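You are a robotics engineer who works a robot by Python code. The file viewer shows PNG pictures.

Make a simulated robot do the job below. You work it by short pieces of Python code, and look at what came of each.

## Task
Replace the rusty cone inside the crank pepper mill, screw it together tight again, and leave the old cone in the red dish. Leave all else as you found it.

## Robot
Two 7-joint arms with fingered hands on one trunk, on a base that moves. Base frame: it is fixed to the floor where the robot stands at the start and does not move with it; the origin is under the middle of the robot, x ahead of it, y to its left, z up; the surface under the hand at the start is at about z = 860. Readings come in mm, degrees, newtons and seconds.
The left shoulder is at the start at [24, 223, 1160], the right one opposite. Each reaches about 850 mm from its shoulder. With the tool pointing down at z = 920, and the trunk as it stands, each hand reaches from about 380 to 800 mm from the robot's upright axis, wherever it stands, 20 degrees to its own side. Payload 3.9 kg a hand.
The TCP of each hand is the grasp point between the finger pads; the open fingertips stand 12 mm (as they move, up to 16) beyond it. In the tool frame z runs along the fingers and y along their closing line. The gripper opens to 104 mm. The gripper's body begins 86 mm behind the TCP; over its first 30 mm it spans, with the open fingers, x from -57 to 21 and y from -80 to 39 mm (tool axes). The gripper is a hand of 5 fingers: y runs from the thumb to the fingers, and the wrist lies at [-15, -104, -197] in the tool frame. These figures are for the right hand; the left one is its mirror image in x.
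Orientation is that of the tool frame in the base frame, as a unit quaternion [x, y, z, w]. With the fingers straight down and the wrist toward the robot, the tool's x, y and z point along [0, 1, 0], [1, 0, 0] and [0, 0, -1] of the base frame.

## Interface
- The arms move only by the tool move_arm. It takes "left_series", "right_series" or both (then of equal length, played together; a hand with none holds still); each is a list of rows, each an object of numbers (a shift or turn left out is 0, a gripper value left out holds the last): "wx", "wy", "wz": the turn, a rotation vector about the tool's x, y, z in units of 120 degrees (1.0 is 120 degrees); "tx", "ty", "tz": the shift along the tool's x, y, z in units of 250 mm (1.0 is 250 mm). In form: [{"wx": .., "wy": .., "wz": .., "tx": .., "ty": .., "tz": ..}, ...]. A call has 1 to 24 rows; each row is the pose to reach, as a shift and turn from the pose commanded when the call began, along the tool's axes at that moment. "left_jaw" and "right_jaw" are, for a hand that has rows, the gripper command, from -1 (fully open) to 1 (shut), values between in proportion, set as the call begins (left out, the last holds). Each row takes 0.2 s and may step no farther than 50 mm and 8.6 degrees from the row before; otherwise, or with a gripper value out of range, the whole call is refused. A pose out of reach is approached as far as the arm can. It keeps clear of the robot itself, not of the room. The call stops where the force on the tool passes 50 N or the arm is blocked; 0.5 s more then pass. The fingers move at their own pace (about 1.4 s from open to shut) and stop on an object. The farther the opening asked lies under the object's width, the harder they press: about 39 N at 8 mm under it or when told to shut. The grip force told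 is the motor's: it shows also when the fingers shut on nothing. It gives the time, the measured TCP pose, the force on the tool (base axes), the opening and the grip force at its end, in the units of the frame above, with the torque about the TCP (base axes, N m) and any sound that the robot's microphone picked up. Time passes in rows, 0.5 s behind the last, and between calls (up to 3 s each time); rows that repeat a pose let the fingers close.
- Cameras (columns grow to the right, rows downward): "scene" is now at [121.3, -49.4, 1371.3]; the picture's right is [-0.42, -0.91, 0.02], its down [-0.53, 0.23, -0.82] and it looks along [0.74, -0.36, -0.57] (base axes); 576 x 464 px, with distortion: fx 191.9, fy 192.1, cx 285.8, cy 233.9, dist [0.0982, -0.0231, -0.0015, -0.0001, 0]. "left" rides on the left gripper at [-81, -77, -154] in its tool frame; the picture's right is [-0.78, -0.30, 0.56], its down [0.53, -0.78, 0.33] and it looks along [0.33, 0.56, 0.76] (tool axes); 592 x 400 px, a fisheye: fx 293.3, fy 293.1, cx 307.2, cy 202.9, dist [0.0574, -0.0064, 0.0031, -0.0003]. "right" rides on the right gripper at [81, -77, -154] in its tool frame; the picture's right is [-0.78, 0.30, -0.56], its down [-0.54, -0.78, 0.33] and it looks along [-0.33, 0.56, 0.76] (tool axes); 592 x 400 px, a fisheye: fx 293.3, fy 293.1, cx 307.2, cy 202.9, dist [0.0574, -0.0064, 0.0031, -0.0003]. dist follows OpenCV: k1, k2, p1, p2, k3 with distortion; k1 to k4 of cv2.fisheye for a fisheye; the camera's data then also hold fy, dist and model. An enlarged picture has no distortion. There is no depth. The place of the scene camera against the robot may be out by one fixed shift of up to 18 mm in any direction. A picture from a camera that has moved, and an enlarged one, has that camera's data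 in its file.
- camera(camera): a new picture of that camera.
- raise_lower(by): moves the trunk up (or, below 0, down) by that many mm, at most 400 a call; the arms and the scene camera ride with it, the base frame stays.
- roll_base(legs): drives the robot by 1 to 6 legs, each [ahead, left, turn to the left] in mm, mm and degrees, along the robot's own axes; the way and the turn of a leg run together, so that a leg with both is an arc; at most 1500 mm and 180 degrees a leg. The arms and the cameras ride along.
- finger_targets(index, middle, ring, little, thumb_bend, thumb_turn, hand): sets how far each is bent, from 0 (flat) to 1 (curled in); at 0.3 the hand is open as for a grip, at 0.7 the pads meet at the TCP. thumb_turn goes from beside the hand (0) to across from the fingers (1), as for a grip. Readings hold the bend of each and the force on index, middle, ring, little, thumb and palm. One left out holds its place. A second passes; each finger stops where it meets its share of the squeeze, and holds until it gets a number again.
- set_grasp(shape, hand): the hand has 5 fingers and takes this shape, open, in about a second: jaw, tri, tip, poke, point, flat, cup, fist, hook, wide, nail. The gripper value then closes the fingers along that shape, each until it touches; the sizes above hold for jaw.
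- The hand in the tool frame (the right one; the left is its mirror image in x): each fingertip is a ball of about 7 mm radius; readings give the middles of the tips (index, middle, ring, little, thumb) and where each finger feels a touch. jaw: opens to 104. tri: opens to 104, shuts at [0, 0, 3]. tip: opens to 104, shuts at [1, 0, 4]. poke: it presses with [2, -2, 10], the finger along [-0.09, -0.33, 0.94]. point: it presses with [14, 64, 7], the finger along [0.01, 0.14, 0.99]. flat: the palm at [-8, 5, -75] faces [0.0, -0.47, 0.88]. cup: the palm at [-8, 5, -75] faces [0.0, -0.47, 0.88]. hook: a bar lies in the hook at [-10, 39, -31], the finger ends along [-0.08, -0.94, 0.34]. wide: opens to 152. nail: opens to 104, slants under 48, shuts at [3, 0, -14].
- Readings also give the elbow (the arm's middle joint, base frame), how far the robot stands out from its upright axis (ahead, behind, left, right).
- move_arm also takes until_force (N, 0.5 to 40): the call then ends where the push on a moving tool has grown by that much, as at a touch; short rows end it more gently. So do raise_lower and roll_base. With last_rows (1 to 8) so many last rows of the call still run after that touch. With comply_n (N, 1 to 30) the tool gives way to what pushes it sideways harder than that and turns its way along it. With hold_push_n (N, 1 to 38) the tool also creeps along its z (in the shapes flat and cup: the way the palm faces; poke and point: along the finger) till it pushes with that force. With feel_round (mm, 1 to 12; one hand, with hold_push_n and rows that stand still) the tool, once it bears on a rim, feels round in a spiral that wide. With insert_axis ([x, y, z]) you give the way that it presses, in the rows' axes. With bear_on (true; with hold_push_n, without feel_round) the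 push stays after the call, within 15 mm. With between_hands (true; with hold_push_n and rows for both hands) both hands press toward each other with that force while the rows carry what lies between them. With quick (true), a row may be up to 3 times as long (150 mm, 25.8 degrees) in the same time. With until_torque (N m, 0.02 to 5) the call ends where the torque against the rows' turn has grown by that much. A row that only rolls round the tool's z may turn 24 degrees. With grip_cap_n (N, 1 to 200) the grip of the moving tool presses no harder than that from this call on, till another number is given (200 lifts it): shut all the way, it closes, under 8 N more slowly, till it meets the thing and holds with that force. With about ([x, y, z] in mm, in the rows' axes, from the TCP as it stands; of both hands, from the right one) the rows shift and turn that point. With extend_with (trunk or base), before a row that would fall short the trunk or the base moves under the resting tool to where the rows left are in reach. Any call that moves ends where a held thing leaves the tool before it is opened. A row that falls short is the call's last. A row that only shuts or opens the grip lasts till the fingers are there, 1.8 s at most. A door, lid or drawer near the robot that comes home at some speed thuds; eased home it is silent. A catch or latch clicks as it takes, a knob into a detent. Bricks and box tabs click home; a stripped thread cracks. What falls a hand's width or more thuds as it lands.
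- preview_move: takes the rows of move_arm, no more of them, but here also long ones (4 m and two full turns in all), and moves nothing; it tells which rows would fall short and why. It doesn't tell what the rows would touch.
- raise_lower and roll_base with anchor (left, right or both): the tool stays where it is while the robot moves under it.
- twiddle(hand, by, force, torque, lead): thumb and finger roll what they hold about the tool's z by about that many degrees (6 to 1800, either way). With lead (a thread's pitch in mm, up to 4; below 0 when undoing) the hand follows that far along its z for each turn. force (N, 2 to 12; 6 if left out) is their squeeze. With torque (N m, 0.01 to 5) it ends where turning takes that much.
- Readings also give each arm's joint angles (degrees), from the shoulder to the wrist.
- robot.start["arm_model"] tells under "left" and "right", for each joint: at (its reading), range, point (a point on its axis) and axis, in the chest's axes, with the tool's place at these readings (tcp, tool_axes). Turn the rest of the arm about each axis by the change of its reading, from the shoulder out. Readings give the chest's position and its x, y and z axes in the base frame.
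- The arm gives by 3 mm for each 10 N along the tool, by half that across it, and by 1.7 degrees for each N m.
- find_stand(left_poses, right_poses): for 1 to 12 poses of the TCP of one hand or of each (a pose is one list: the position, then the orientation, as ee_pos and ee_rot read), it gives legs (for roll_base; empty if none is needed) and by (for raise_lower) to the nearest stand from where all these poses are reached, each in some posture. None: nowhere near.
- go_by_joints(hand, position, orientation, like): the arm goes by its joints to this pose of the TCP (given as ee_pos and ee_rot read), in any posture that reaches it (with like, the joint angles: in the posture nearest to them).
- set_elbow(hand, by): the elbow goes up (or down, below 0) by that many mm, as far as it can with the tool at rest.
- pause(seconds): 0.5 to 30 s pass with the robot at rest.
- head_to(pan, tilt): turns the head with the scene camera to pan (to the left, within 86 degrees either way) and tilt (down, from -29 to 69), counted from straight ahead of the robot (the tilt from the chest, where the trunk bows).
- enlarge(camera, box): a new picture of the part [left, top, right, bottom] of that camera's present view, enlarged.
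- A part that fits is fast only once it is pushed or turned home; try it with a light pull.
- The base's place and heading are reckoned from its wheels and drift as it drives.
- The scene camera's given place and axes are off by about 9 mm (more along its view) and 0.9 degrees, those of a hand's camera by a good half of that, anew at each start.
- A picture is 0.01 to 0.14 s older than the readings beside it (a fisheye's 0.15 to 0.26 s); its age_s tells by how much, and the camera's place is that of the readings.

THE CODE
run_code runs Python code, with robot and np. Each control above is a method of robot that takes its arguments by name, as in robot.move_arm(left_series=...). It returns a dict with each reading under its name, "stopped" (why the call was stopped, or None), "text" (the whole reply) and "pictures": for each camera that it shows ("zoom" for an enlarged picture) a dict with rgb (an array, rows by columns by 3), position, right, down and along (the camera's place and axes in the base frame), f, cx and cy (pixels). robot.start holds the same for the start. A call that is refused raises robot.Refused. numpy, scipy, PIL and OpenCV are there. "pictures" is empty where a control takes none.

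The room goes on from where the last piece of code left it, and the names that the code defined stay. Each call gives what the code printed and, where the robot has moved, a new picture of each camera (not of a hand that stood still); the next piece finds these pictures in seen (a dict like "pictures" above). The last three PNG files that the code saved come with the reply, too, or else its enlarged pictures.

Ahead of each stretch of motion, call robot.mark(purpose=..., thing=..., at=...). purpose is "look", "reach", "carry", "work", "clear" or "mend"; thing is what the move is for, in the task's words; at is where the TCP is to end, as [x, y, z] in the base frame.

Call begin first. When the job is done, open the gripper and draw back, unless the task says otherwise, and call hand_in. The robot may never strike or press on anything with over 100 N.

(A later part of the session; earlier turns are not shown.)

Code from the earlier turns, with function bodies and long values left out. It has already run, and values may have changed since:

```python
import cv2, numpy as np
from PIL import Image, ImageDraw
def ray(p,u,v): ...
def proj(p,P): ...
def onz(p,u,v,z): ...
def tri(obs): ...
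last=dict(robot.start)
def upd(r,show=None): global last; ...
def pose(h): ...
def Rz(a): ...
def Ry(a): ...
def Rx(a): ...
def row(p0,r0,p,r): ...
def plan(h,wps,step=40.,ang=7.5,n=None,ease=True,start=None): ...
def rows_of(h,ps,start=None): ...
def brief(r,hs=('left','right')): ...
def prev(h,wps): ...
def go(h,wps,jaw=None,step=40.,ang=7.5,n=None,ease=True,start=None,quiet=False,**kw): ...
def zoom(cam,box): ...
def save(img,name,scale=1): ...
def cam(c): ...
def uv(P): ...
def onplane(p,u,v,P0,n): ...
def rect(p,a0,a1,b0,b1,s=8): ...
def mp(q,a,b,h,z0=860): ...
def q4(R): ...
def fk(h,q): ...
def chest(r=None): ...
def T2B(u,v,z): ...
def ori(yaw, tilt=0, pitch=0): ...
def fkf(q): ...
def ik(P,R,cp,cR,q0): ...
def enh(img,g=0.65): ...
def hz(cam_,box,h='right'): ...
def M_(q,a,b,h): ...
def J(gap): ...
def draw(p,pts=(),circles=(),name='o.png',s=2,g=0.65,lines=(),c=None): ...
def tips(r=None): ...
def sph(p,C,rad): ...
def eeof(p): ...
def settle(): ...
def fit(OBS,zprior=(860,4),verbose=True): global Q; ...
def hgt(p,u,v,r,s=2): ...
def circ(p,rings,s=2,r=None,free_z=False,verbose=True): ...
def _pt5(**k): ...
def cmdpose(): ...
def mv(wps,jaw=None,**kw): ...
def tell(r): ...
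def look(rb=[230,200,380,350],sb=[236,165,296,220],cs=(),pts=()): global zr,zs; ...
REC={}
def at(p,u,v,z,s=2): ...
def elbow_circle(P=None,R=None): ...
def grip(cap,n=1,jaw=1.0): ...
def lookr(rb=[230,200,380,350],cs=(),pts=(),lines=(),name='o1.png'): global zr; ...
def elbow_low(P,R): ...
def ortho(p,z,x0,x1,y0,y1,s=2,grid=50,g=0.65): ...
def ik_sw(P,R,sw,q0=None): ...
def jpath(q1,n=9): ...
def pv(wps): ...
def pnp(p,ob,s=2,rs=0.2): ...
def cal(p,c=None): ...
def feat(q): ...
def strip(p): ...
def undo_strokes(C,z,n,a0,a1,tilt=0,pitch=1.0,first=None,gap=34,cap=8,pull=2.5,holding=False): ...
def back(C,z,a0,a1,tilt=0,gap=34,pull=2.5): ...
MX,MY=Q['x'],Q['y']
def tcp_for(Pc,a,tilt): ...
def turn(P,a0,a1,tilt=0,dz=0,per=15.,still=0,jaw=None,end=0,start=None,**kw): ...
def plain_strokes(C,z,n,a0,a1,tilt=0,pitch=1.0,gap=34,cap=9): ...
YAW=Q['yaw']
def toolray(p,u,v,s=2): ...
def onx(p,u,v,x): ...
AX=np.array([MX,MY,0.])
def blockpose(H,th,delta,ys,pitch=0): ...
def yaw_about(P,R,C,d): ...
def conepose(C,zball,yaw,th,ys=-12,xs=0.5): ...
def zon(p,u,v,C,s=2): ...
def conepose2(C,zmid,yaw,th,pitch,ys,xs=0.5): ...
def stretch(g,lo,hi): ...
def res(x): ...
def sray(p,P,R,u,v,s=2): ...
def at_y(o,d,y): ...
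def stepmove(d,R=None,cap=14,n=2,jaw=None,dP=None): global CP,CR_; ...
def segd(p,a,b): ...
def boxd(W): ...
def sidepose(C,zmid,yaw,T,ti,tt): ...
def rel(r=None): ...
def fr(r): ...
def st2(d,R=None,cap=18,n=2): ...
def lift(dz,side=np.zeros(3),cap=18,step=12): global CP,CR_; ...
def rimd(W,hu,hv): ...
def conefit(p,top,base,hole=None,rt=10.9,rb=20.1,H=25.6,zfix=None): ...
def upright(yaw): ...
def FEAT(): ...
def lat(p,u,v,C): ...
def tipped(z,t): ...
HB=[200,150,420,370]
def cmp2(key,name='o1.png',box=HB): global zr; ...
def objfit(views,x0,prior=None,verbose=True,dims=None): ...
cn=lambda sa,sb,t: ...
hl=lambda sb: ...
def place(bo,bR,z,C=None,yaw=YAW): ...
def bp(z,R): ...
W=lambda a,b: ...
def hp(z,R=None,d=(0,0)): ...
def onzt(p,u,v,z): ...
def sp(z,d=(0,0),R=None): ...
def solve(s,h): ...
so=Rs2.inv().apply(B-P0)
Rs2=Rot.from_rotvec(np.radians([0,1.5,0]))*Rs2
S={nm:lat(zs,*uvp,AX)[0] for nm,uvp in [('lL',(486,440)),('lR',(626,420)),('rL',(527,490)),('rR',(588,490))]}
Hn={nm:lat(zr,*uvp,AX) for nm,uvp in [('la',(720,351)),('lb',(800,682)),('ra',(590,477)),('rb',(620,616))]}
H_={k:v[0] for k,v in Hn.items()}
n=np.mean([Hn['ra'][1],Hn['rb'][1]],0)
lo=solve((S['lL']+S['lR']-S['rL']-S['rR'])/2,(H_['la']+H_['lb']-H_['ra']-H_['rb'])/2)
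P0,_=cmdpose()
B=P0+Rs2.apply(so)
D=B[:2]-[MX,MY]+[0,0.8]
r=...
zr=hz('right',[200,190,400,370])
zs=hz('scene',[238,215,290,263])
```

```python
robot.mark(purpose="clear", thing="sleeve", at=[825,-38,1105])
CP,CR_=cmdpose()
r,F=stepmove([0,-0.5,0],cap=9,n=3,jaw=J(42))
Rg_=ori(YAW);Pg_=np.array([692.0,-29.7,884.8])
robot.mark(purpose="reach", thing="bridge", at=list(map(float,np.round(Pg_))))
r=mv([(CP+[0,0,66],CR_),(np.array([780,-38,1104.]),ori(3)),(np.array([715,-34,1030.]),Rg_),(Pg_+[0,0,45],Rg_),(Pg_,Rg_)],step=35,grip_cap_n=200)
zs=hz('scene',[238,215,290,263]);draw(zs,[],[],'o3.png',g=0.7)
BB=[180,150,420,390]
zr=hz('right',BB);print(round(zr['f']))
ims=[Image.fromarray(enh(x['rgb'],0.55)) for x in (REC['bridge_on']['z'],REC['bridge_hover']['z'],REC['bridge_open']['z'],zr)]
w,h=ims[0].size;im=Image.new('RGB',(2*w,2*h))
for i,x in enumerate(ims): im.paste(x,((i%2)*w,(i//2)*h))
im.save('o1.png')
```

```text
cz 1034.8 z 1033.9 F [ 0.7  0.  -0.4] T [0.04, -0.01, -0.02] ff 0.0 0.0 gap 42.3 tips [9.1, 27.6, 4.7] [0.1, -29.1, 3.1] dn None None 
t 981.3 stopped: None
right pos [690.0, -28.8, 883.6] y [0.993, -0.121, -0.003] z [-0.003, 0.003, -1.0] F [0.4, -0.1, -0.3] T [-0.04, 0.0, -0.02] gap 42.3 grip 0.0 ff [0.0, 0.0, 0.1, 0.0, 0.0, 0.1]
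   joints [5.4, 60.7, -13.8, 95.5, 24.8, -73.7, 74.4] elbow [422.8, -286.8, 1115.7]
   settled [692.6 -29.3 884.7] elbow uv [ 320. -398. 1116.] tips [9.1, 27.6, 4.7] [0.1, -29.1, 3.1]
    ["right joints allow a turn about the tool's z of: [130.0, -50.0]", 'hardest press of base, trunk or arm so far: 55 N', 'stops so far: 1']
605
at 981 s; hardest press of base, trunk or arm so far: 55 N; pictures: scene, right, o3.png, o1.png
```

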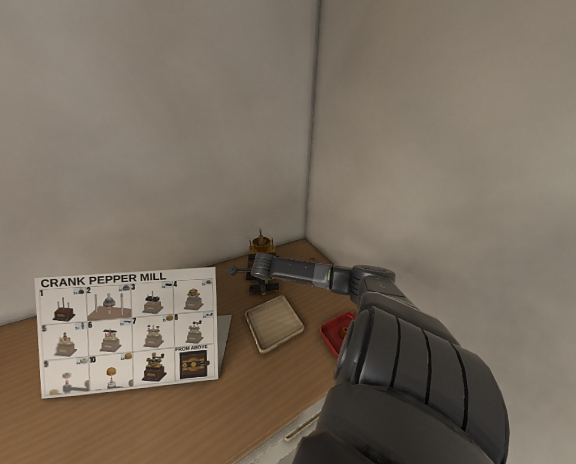

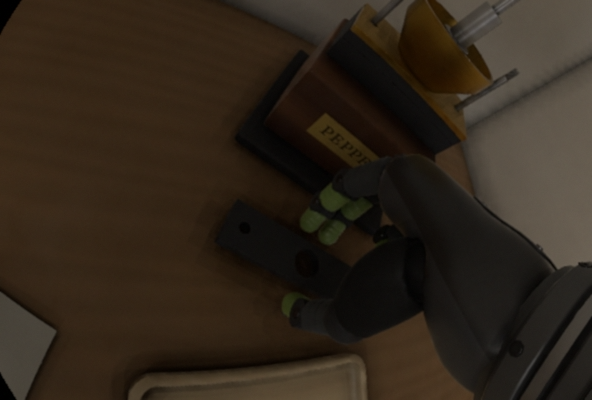

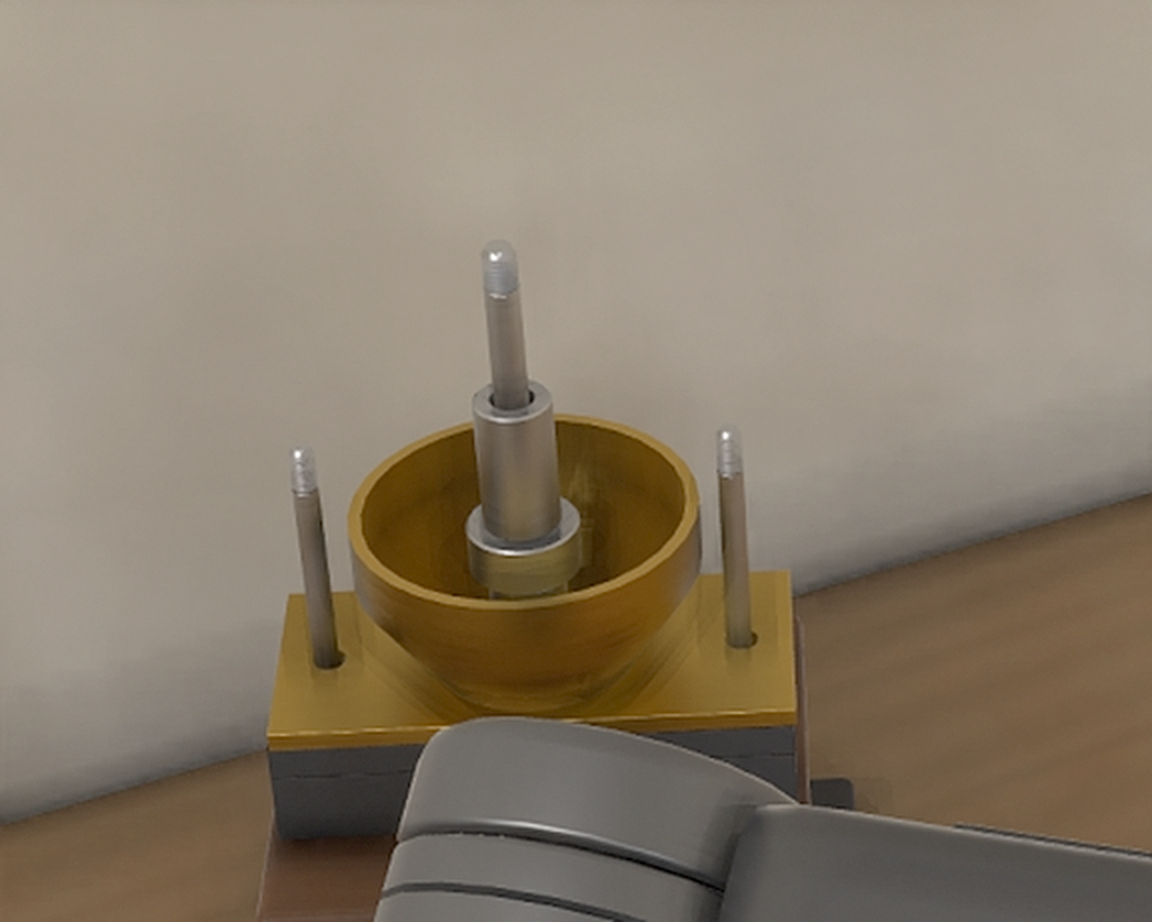

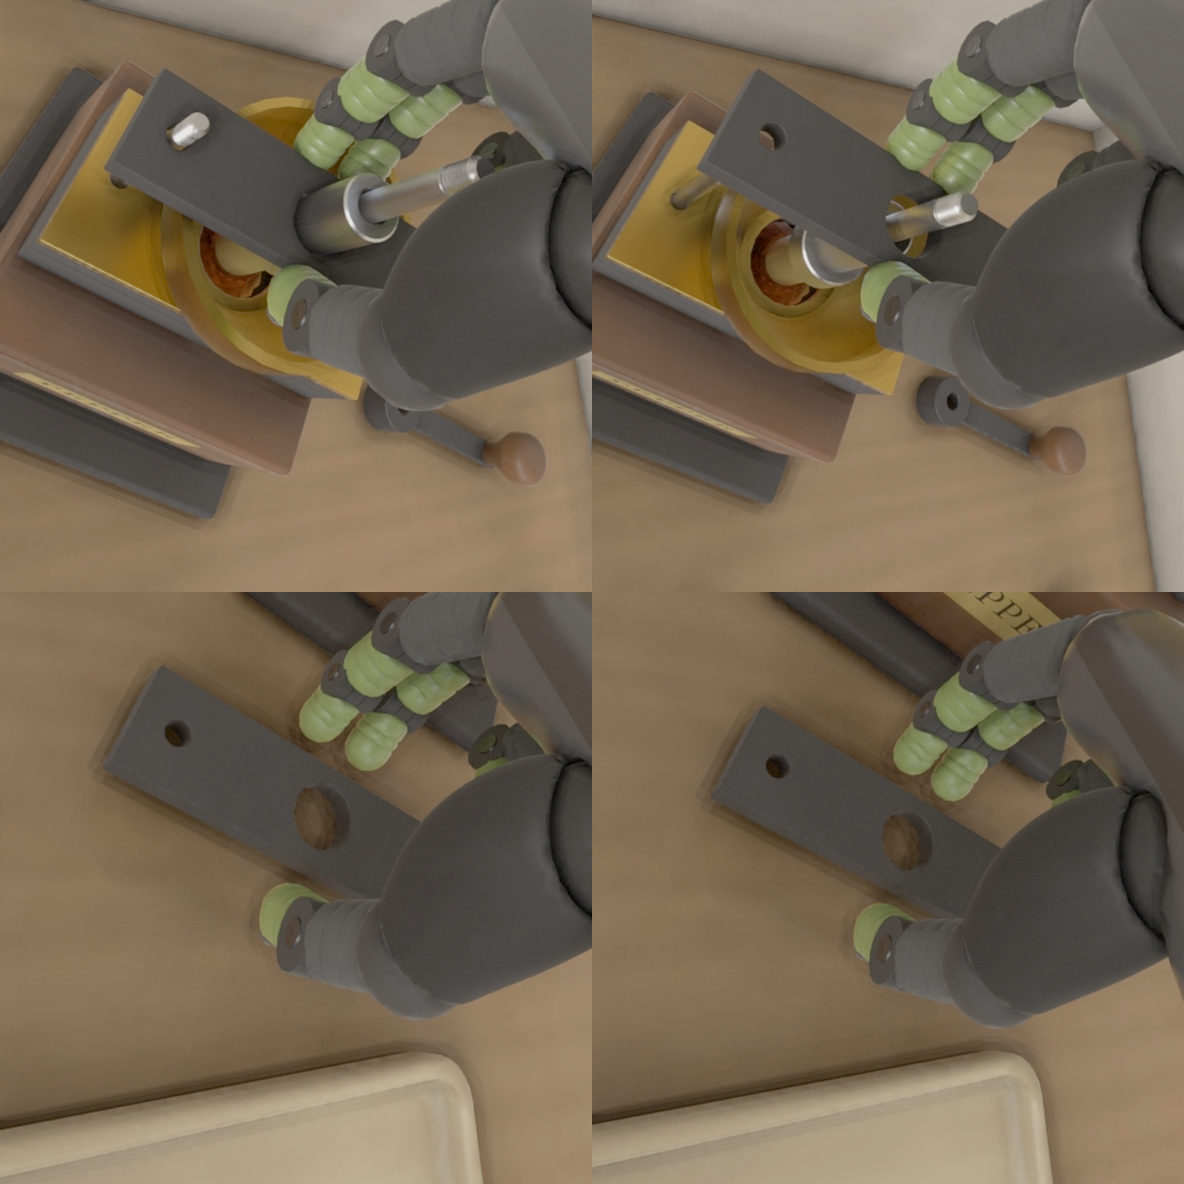

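```python
for k in ['bridge_on','bridge_hover','bridge_tab','bridge_open']:
    print(k,{a:(b if a!='z' else b['f']) for a,b in REC[k].items() if a in('cmd','z')}, REC[k].keys())
print(cmdpose()[0],cmdpose()[1].as_quat())
print(last['text'])
```

```text
bridge_on {'cmd': (array([ 831.3,  -37.8, 1020.3]), Rotation.from_matrix(array([[ 0.1,  1. ,  0. ],
                            [ 1. , -0.1,  0. ],
                            [ 0. ,  0. , -1. ]]))), 'z': 666.2} dict_keys(['cmd', 'z'])
bridge_hover {'cmd': (array([ 831.4,  -37.5, 1060. ]), Rotation.from_matrix(array([[ 0.1,  1. ,  0. ],
                            [ 1. , -0.1,  0. ],
                            [ 0. ,  0. , -1. ]]))), 'z': 666.2} dict_keys(['cmd', 'z'])
bridge_tab {'cmd': (array([692. , -29.7, 884.6]), Rotation.from_matrix(array([[ 0.1,  1. ,  0. ],
                            [ 1. , -0.1,  0. ],
                            [ 0. ,  0. , -1. ]]))), 'z': 666.2} dict_keys(['cmd', 'z'])
bridge_open {'cmd': (array([691.9, -29.8, 885. ]), Rotation.from_matrix(array([[ 0.1,  1. ,  0. ],
                            [ 1. , -0.1,  0. ],
                            [ 0. ,  0. , -1. ]]))), 'z': 666.2} dict_keys(['cmd', 'z'])
[691.9 -29.5 884.8] [0.7 0.7 0.  0. ]
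time: 981.3
left_ee_pos: [282.1, 427.7, 1162.7]
left_ee_rot: [0.577, 0.817, -0.001, 0.0]
left_ft_force: [0.7, -0.3, 0.7]
left_wrist_torque: [-0.01, 0.01, 0.03]
left_finger_gap: 103.7
left_grasp_force: 0.0
left_shape: jaw
left_bend: [0.3, 0.3, 0.3, 0.3, 0.3, 0.97]
left_finger forces: [0.1, 0.0, 0.1, 0.0, 0.0, 0.0]
left_fingertips: [[-7.0, 57.3, 3.0], [11.2, 58.1, 3.5], [27.0, 60.4, -0.9], [43.6, 57.1, -19.8], [0.5, -59.4, 1.8]]
left_joint angles: [71.6, 26.7, -49.3, 103.6, 57.7, -93.2, 30.4]
left_elbow: [-70.1, 466.4, 1193.3]
right_ee_pos: [690.0, -28.8, 883.6]
right_ee_rot: [0.749, 0.663, 0.0, -0.002]
right_ft_force: [0.4, -0.1, -0.3]
right_wrist_torque: [-0.04, 0.0, -0.02]
right_finger_gap: 42.3
right_grasp_force: 0.0
right_shape: tri
right_bend: [0.54, 0.54, 0.95, 0.96, 0.54, 1.0]
right_finger forces: [0.0, 0.0, 0.1, 0.0, 0.0, 0.1]
right_fingertips: [[9.1, 27.6, 4.7], [-7.5, 28.0, 4.0], [-25.6, -7.0, -54.8], [-35.6, -8.5, -61.9], [0.1, -29.1, 3.1]]
right_joint angles: [5.4, 60.7, -13.8, 95.5, 24.8, -73.7, 74.4]
right_elbow: [422.8, -286.8, 1115.7]
right joints allow a turn about the tool's z of: [130.0, -50.0]
trunk travel left (down, up): [-390.0, 1.0]
robot x, y, heading: [11.0, 9.6, 49.4]
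stands out: [578.0, 301.0, 430.0, 605.0]
chest position: [-8.3, -13.7, 1274.9]
chest axes: [[0.6503, 0.7597, -0.0014], [-0.7597, 0.6503, 0.0016], [0.0021, 0.0, 1.0]]
head pan, tilt: [-60.1, 32.0]
hardest press of base, trunk or arm so far: 55 N
stops so far: 1
at 981 s; hardest press of base, trunk or arm so far: 55 N; pictures: scene
```

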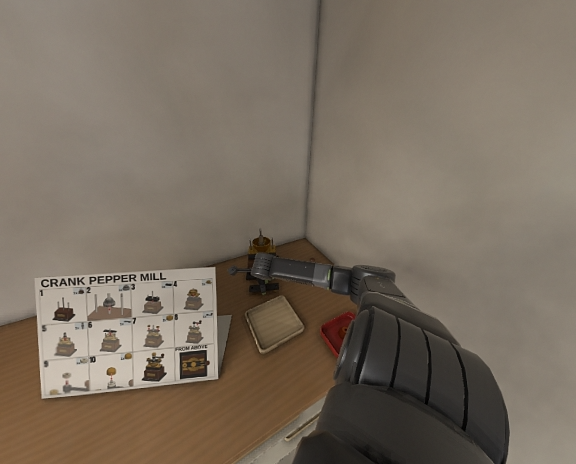

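```python
p=robot.camera(camera='right')['pictures']['right'];Image.fromarray(enh(p['rgb'],0.7)).resize((1184,800),Image.LANCZOS).save('o1.png')
p=robot.camera(camera='scene')['pictures']['scene'];Image.fromarray(enh(p['rgb'],0.8)).resize((1152,928),Image.LANCZOS).save('o2.png')
Image.fromarray(enh(REC['bridge_hover']['z']['rgb'],0.65)).resize((1184,int(1184*REC['bridge_hover']['z']['rgb'].shape[0]/REC['bridge_hover']['z']['rgb'].shape[1])),Image.LANCZOS).save('o3.png')
```

```text
at 981 s; hardest press of base, trunk or arm so far: 55 N; pictures: o1.png, o2.png, o3.png
```

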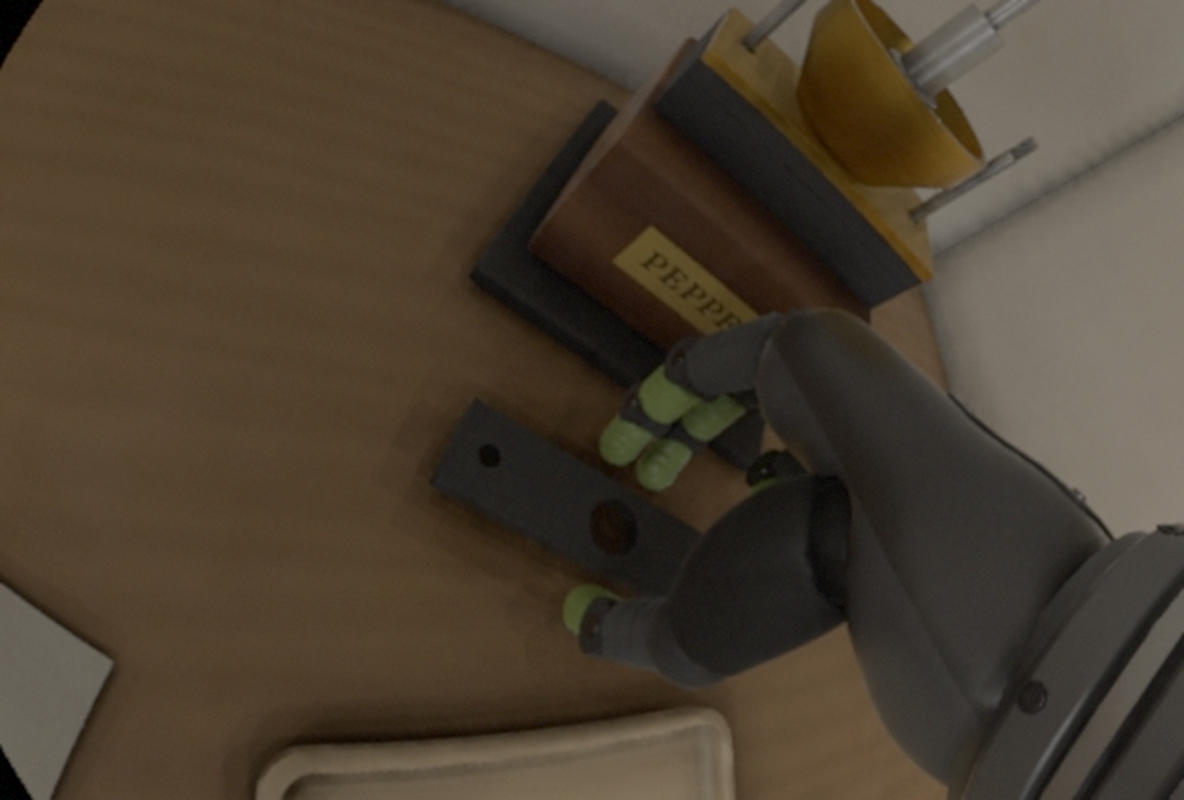

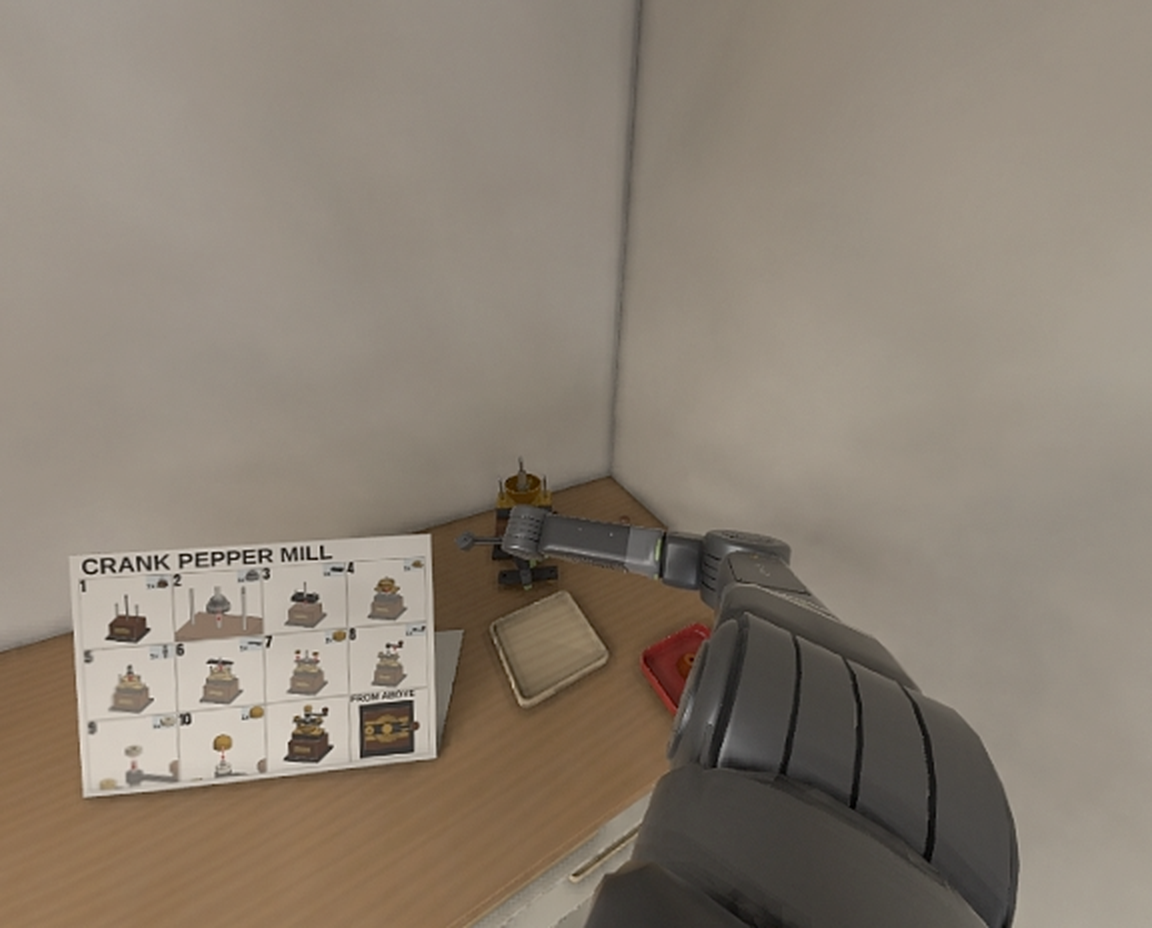

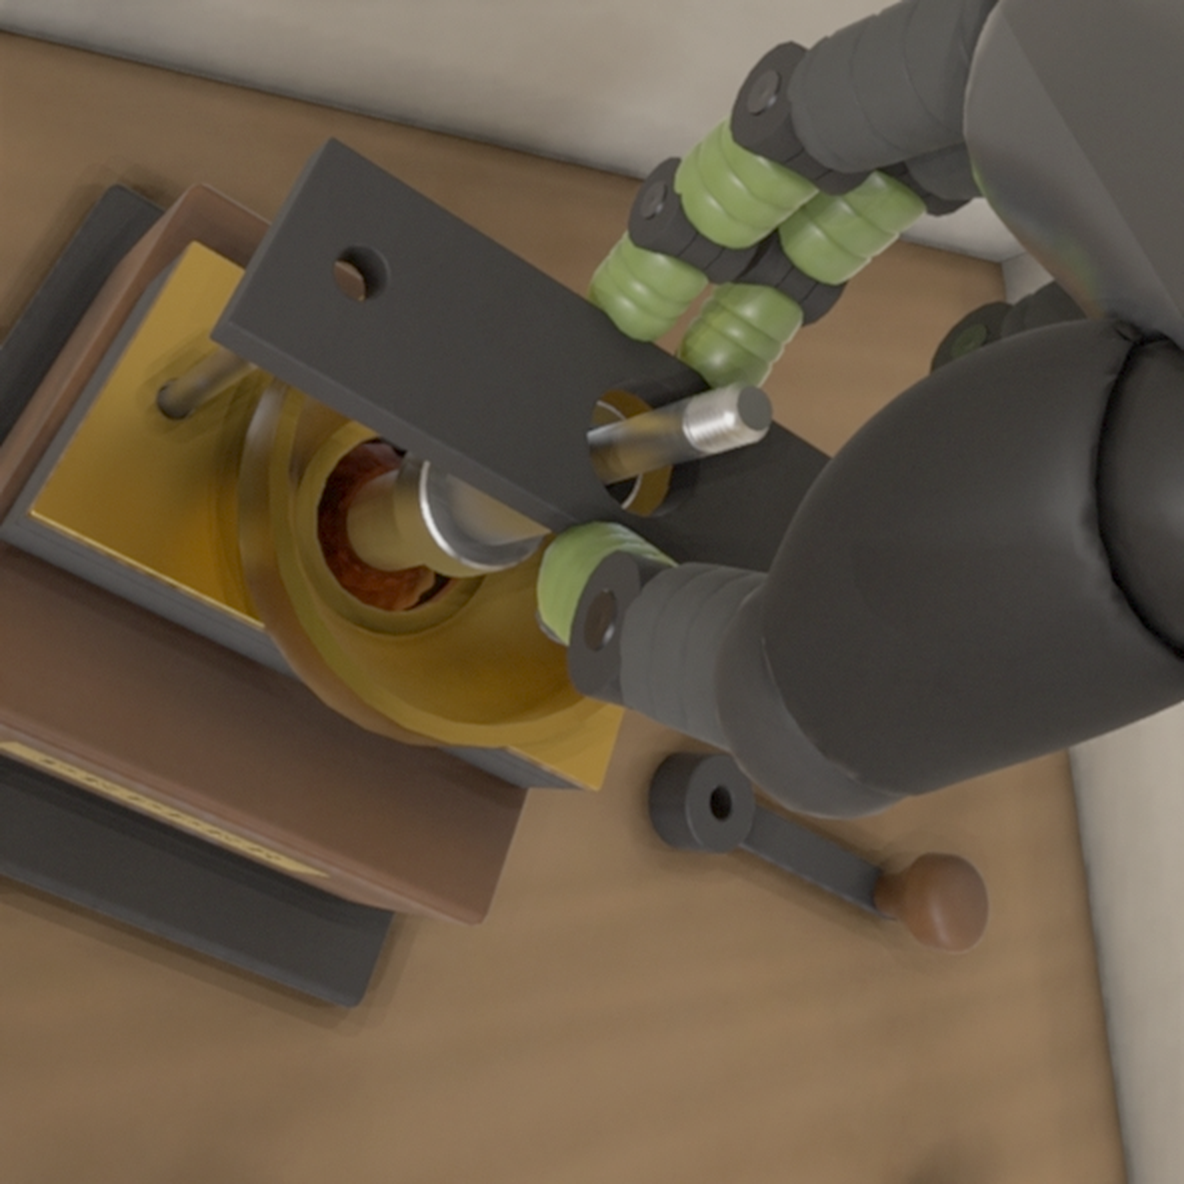

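```python
print(HB, REC['bridge_open']['z']['cx'],REC['bridge_open']['z']['rgb'].shape)
cmp2('bridge_open');print(zr['f'])
```

```text
[200, 150, 420, 370] 317.1 (592, 592, 3)
685.1
at 981 s; hardest press of base, trunk or arm so far: 55 N; pictures: o1.png
```

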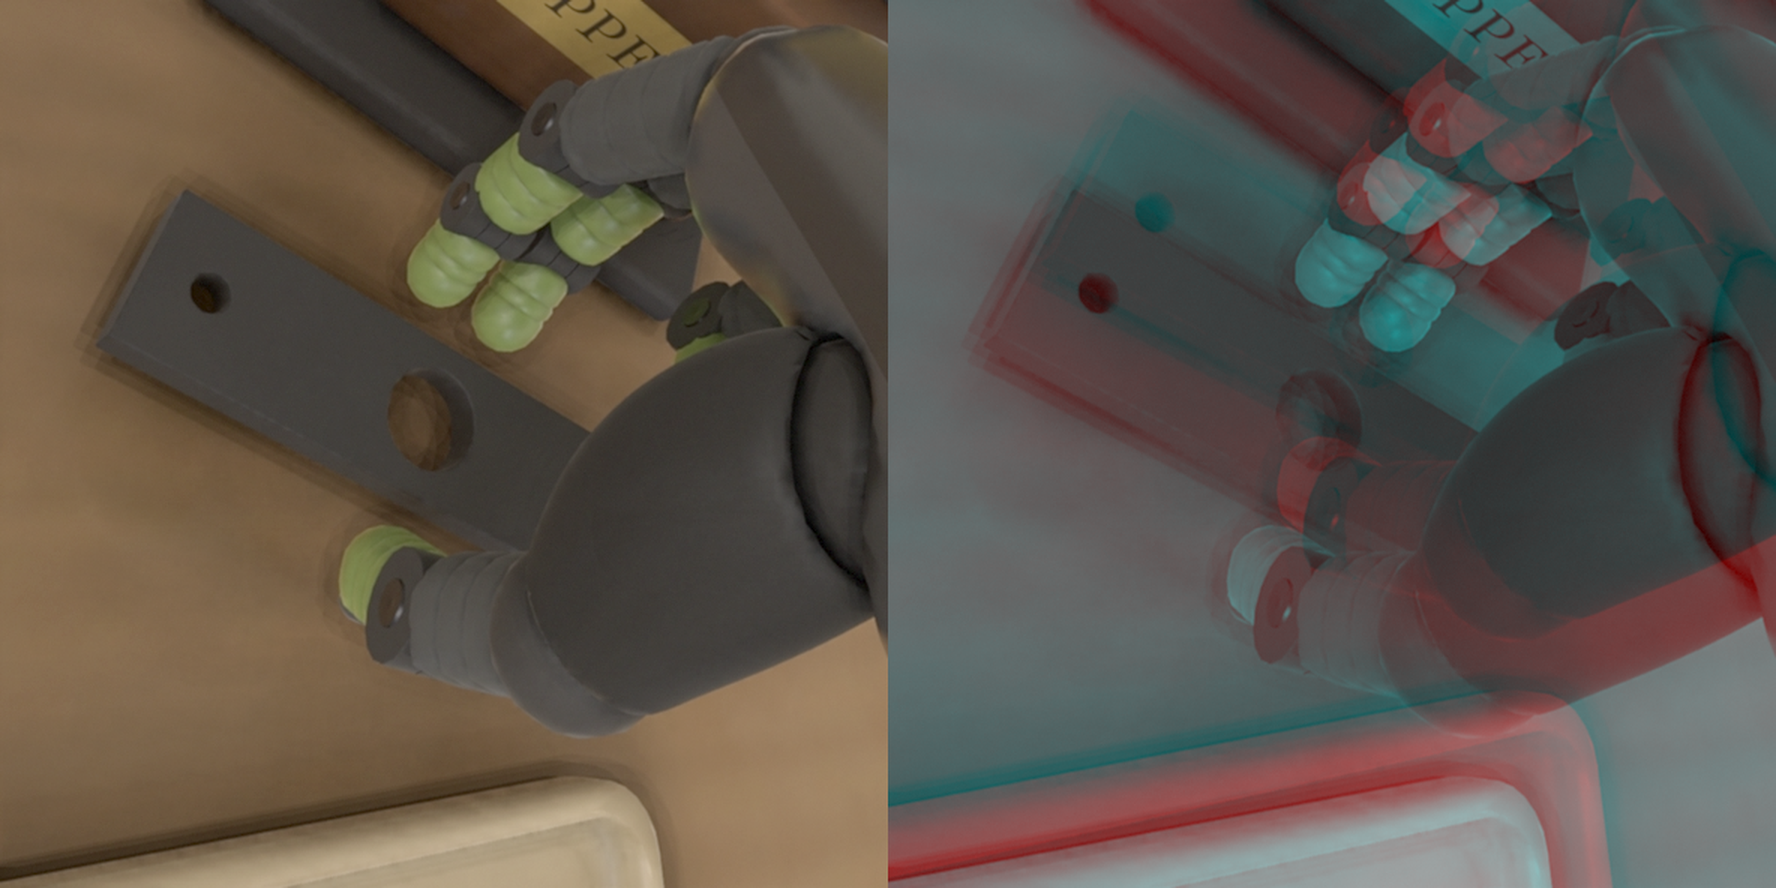

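```python
q=REC['bridge_open']['z'];print({k:q[k] for k in q if k not in('rgb',)})
for box in ([190,170,415,395],[180,170,405,395],[190,175,410,395],[180,175,400,395],[185,165,410,390]):
    z_=hz('right',box);print(box,z_['f'],z_['cx'],z_['cy'],z_['along'])
```

```text
{'position': array([ 624.9,   60.2, 1039.2]), 'right': array([ 0.2, -0.8,  0.6]), 'down': array([-0.8, -0.4, -0.3]), 'along': array([ 0.5, -0.4, -0.8]), 'f': 666.2, 'cx': 317.1, 'cy': 81.6, 'age_s': 0.175, 'cam': 'right', 'ee': (array([692.2, -29.6, 885.2]), Rotation.from_matrix(array([[ 0.1,  1. , -0. ],
                            [ 1. , -0.1, -0. ],
                            [-0. , -0. , -1. ]])))}
[190, 170, 415, 395] 645.1 309.4 79.9 [ 0.5 -0.4 -0.8]
[180, 170, 405, 395] 643.2 338.4 78.2 [ 0.5 -0.4 -0.8]
[190, 175, 410, 395] 661.2 317.1 68.6 [ 0.5 -0.4 -0.8]
[180, 175, 400, 395] 658.9 346.6 66.9 [ 0.5 -0.4 -0.8]
[185, 165, 410, 390] 649.5 323.9 91.8 [ 0.5 -0.4 -0.8]
at 981 s; hardest press of base, trunk or arm so far: 55 N; pictures: 4236_zoom.png, 4237_zoom.png, 4238_zoom.png
```

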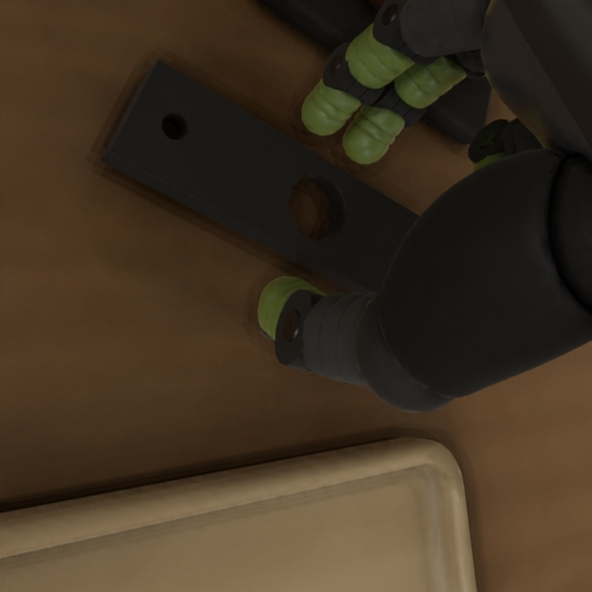

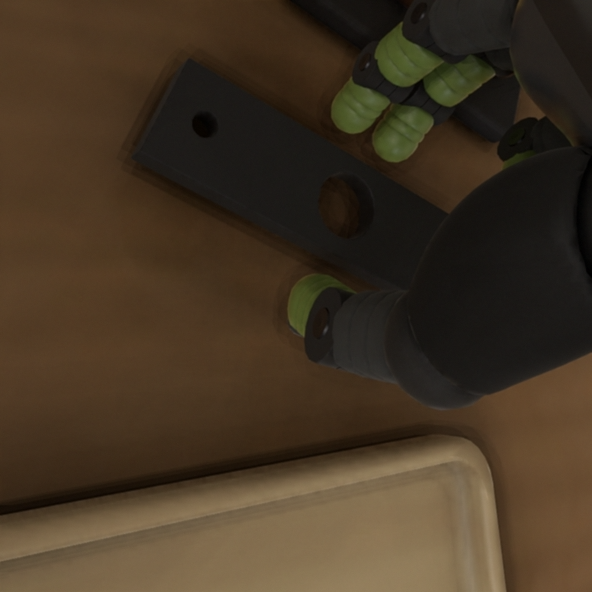

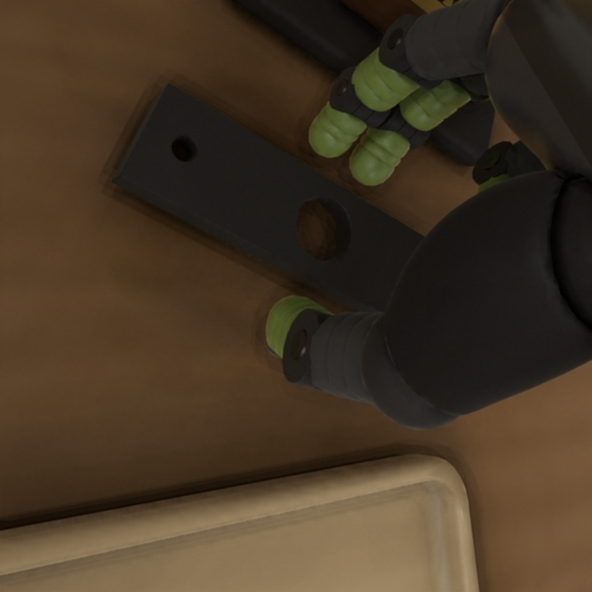

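```python
BB=[190,170,410,390]
cmp2('bridge_open','o1.png',BB);print(zr['f'],zr['cx'],zr['cy'])
robot.mark(purpose='reach',thing='bridge of the pepper mill',at=[692,-30,885])
r=grip(10,n=4)
cmp2('bridge_tab','o2.png',BB)
```

```text
666.2 317.1 81.6
t 983.3 stopped: None
right pos [690.0, -28.7, 884.1] y [0.993, -0.121, -0.001] z [-0.001, 0.001, -1.0] F [0.0, 0.1, 1.7] T [0.01, -0.03, 0.02] gap 26.4 grip 9.8 ff [4.2, 5.1, 0.1, 0.1, 9.3, 0.1]
   joints [5.4, 60.8, -13.8, 95.6, 24.8, -73.7, 74.4] elbow [422.8, -286.8, 1115.7]
   settled [692.6 -29.2 885.2] tips [8.4, 19.8, 4.1] [-0.6, -20.5, 3.0]
    ["right joints allow a turn about the tool's z of: [130.0, -50.0]", 'hardest press of base, trunk or arm so far: 55 N', 'stops so far: 1']
    touch [[8.1, 15.0, 3.9], [-9.7, 14.9, 4.2], None, None, [-0.1, -14.8, 3.8]] tips [[8.4, 19.8, 4.1], [-9.1, 20.2, 4.3], [-23.6, -6.6, -63.0], [-35.6, -6.7, -68.9], [-0.6, -20.5, 3.0]]
at 983 s; hardest press of base, trunk or arm so far: 55 N; pictures: scene, right, o1.png, o2.png
```

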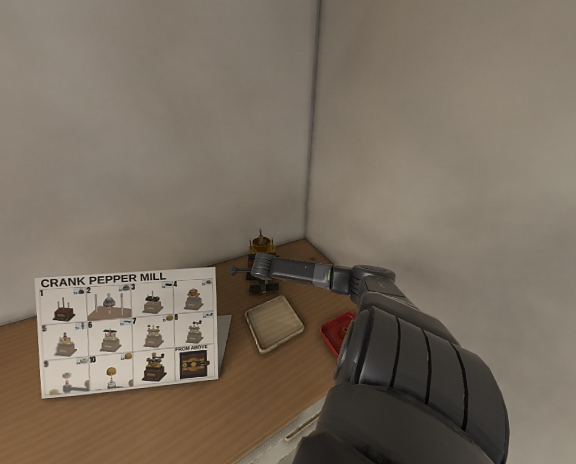

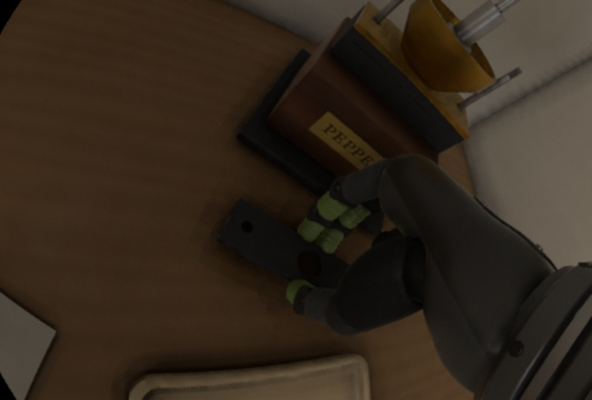

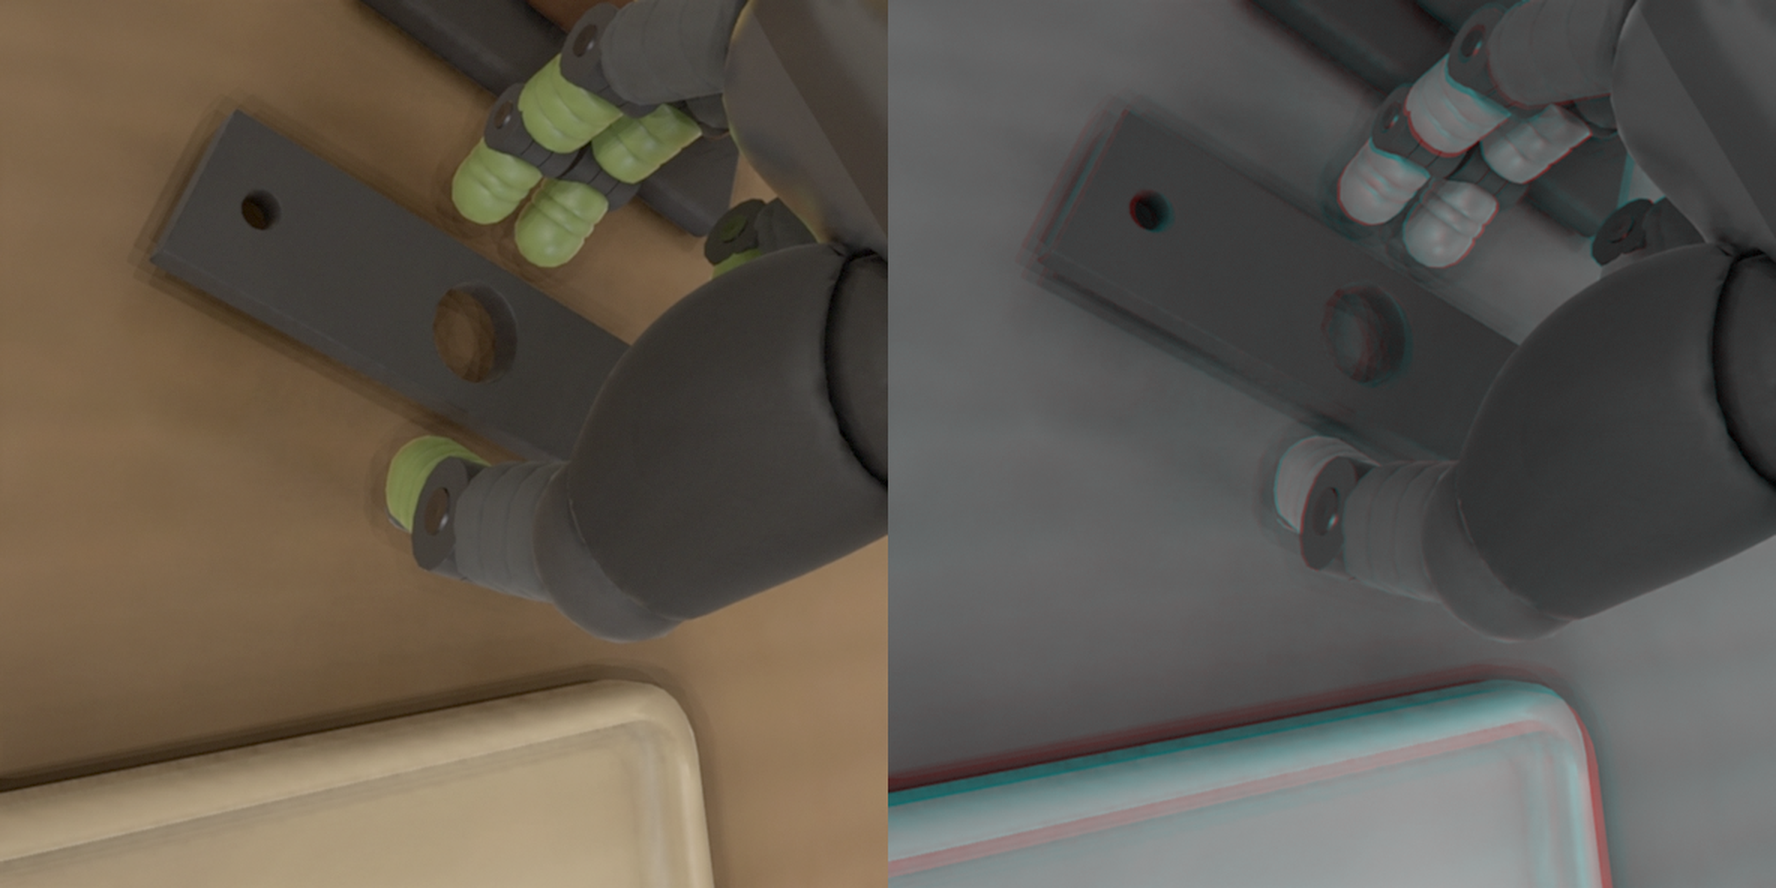

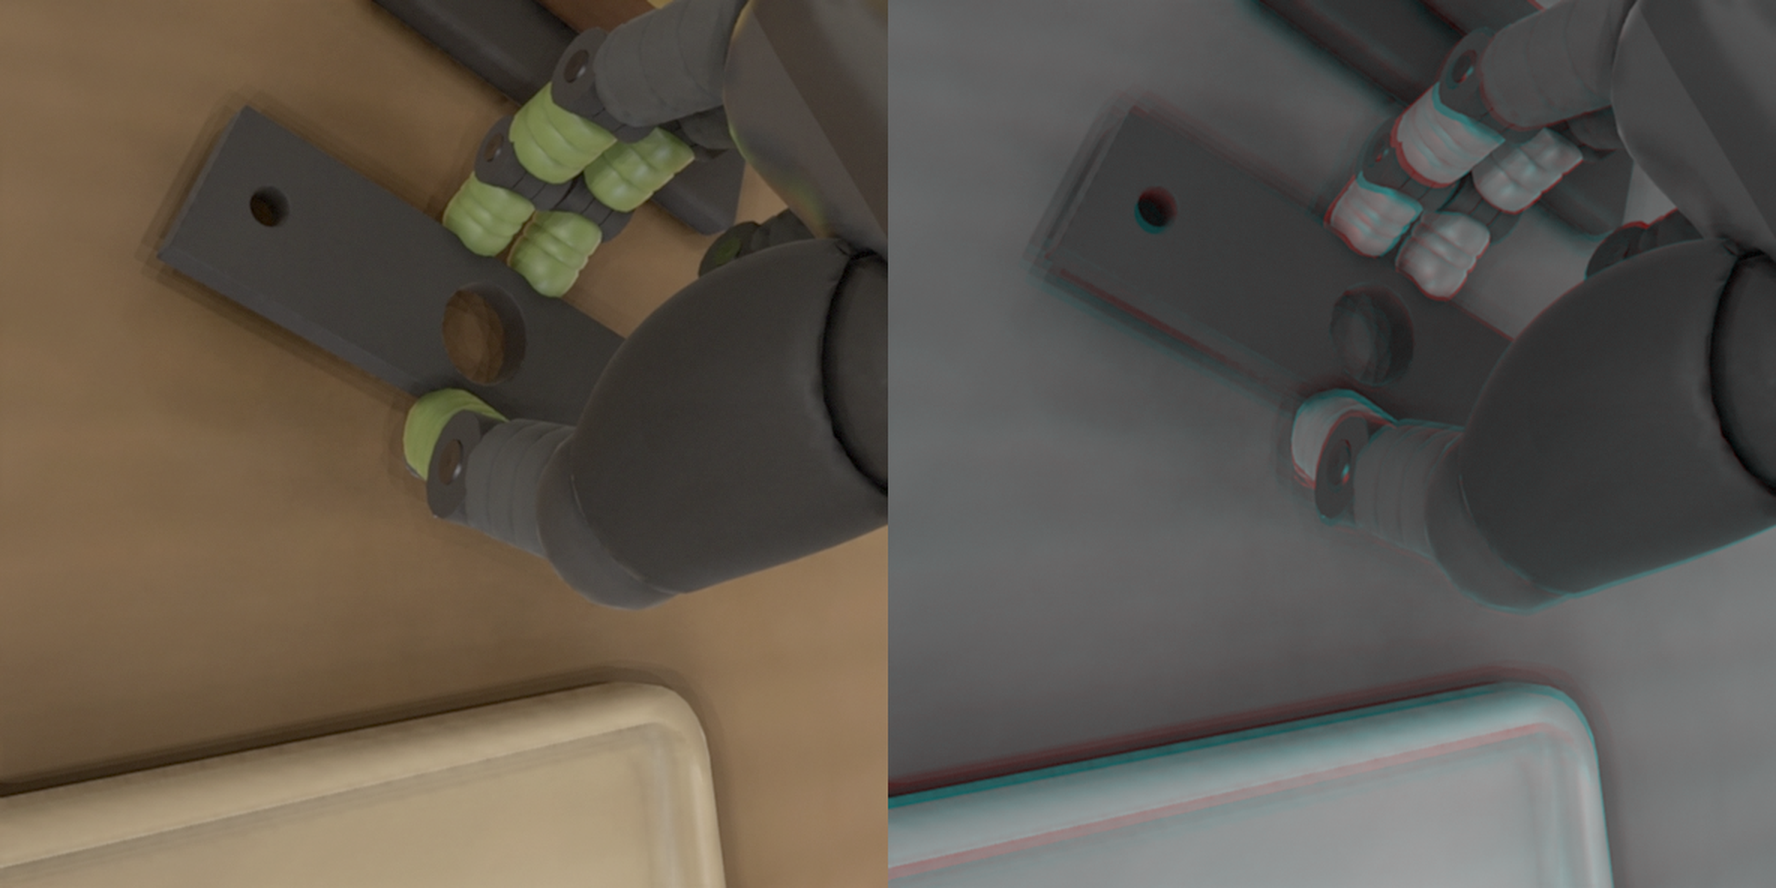

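```python
robot.mark(purpose='carry',thing='bridge of the pepper mill',at=[831.4,-37.7,1094])
Rb=ori(YAW)
r=mv([(np.array([692,-29.6,900.]),Rb),(np.array([700,-30,990.]),Rb),(np.array([735,-32,1075.]),Rb),(np.array([790,-35.5,1108.]),Rb),(np.array([828,-37.5,1106.]),Rb),(np.array([831.4,-37.7,1095.]),Rb)],step=25,grip_cap_n=10)
look(rb=BB,sb=[232,190,296,250])
```

```text
t 986.6 stopped: None
right pos [830.9, -37.2, 1095.8] y [0.993, -0.121, -0.003] z [-0.003, 0.003, -1.0] F [0.1, 0.2, -1.1] T [0.01, 0.02, 0.01] gap 26.3 grip 10.2 ff [4.2, 5.0, 0.1, 0.0, 9.2, 0.1]
   joints [51.4, 59.8, -19.0, 67.5, 31.3, -85.9, 40.5] elbow [490.4, -200.4, 1182.1]
   settled [ 832.5  -37.5 1095.8] elbow uv [ 410. -335. 1182.] tips [8.4, 19.8, 4.1] [-0.6, -20.5, 3.0]
    ["right joints allow a turn about the tool's z of: [60.0, -80.0]", 'hardest press of base, trunk or arm so far: 55 N', 'stops so far: 1']
at 987 s; hardest press of base, trunk or arm so far: 55 N; pictures: scene, right, o1.png, o2.png
```

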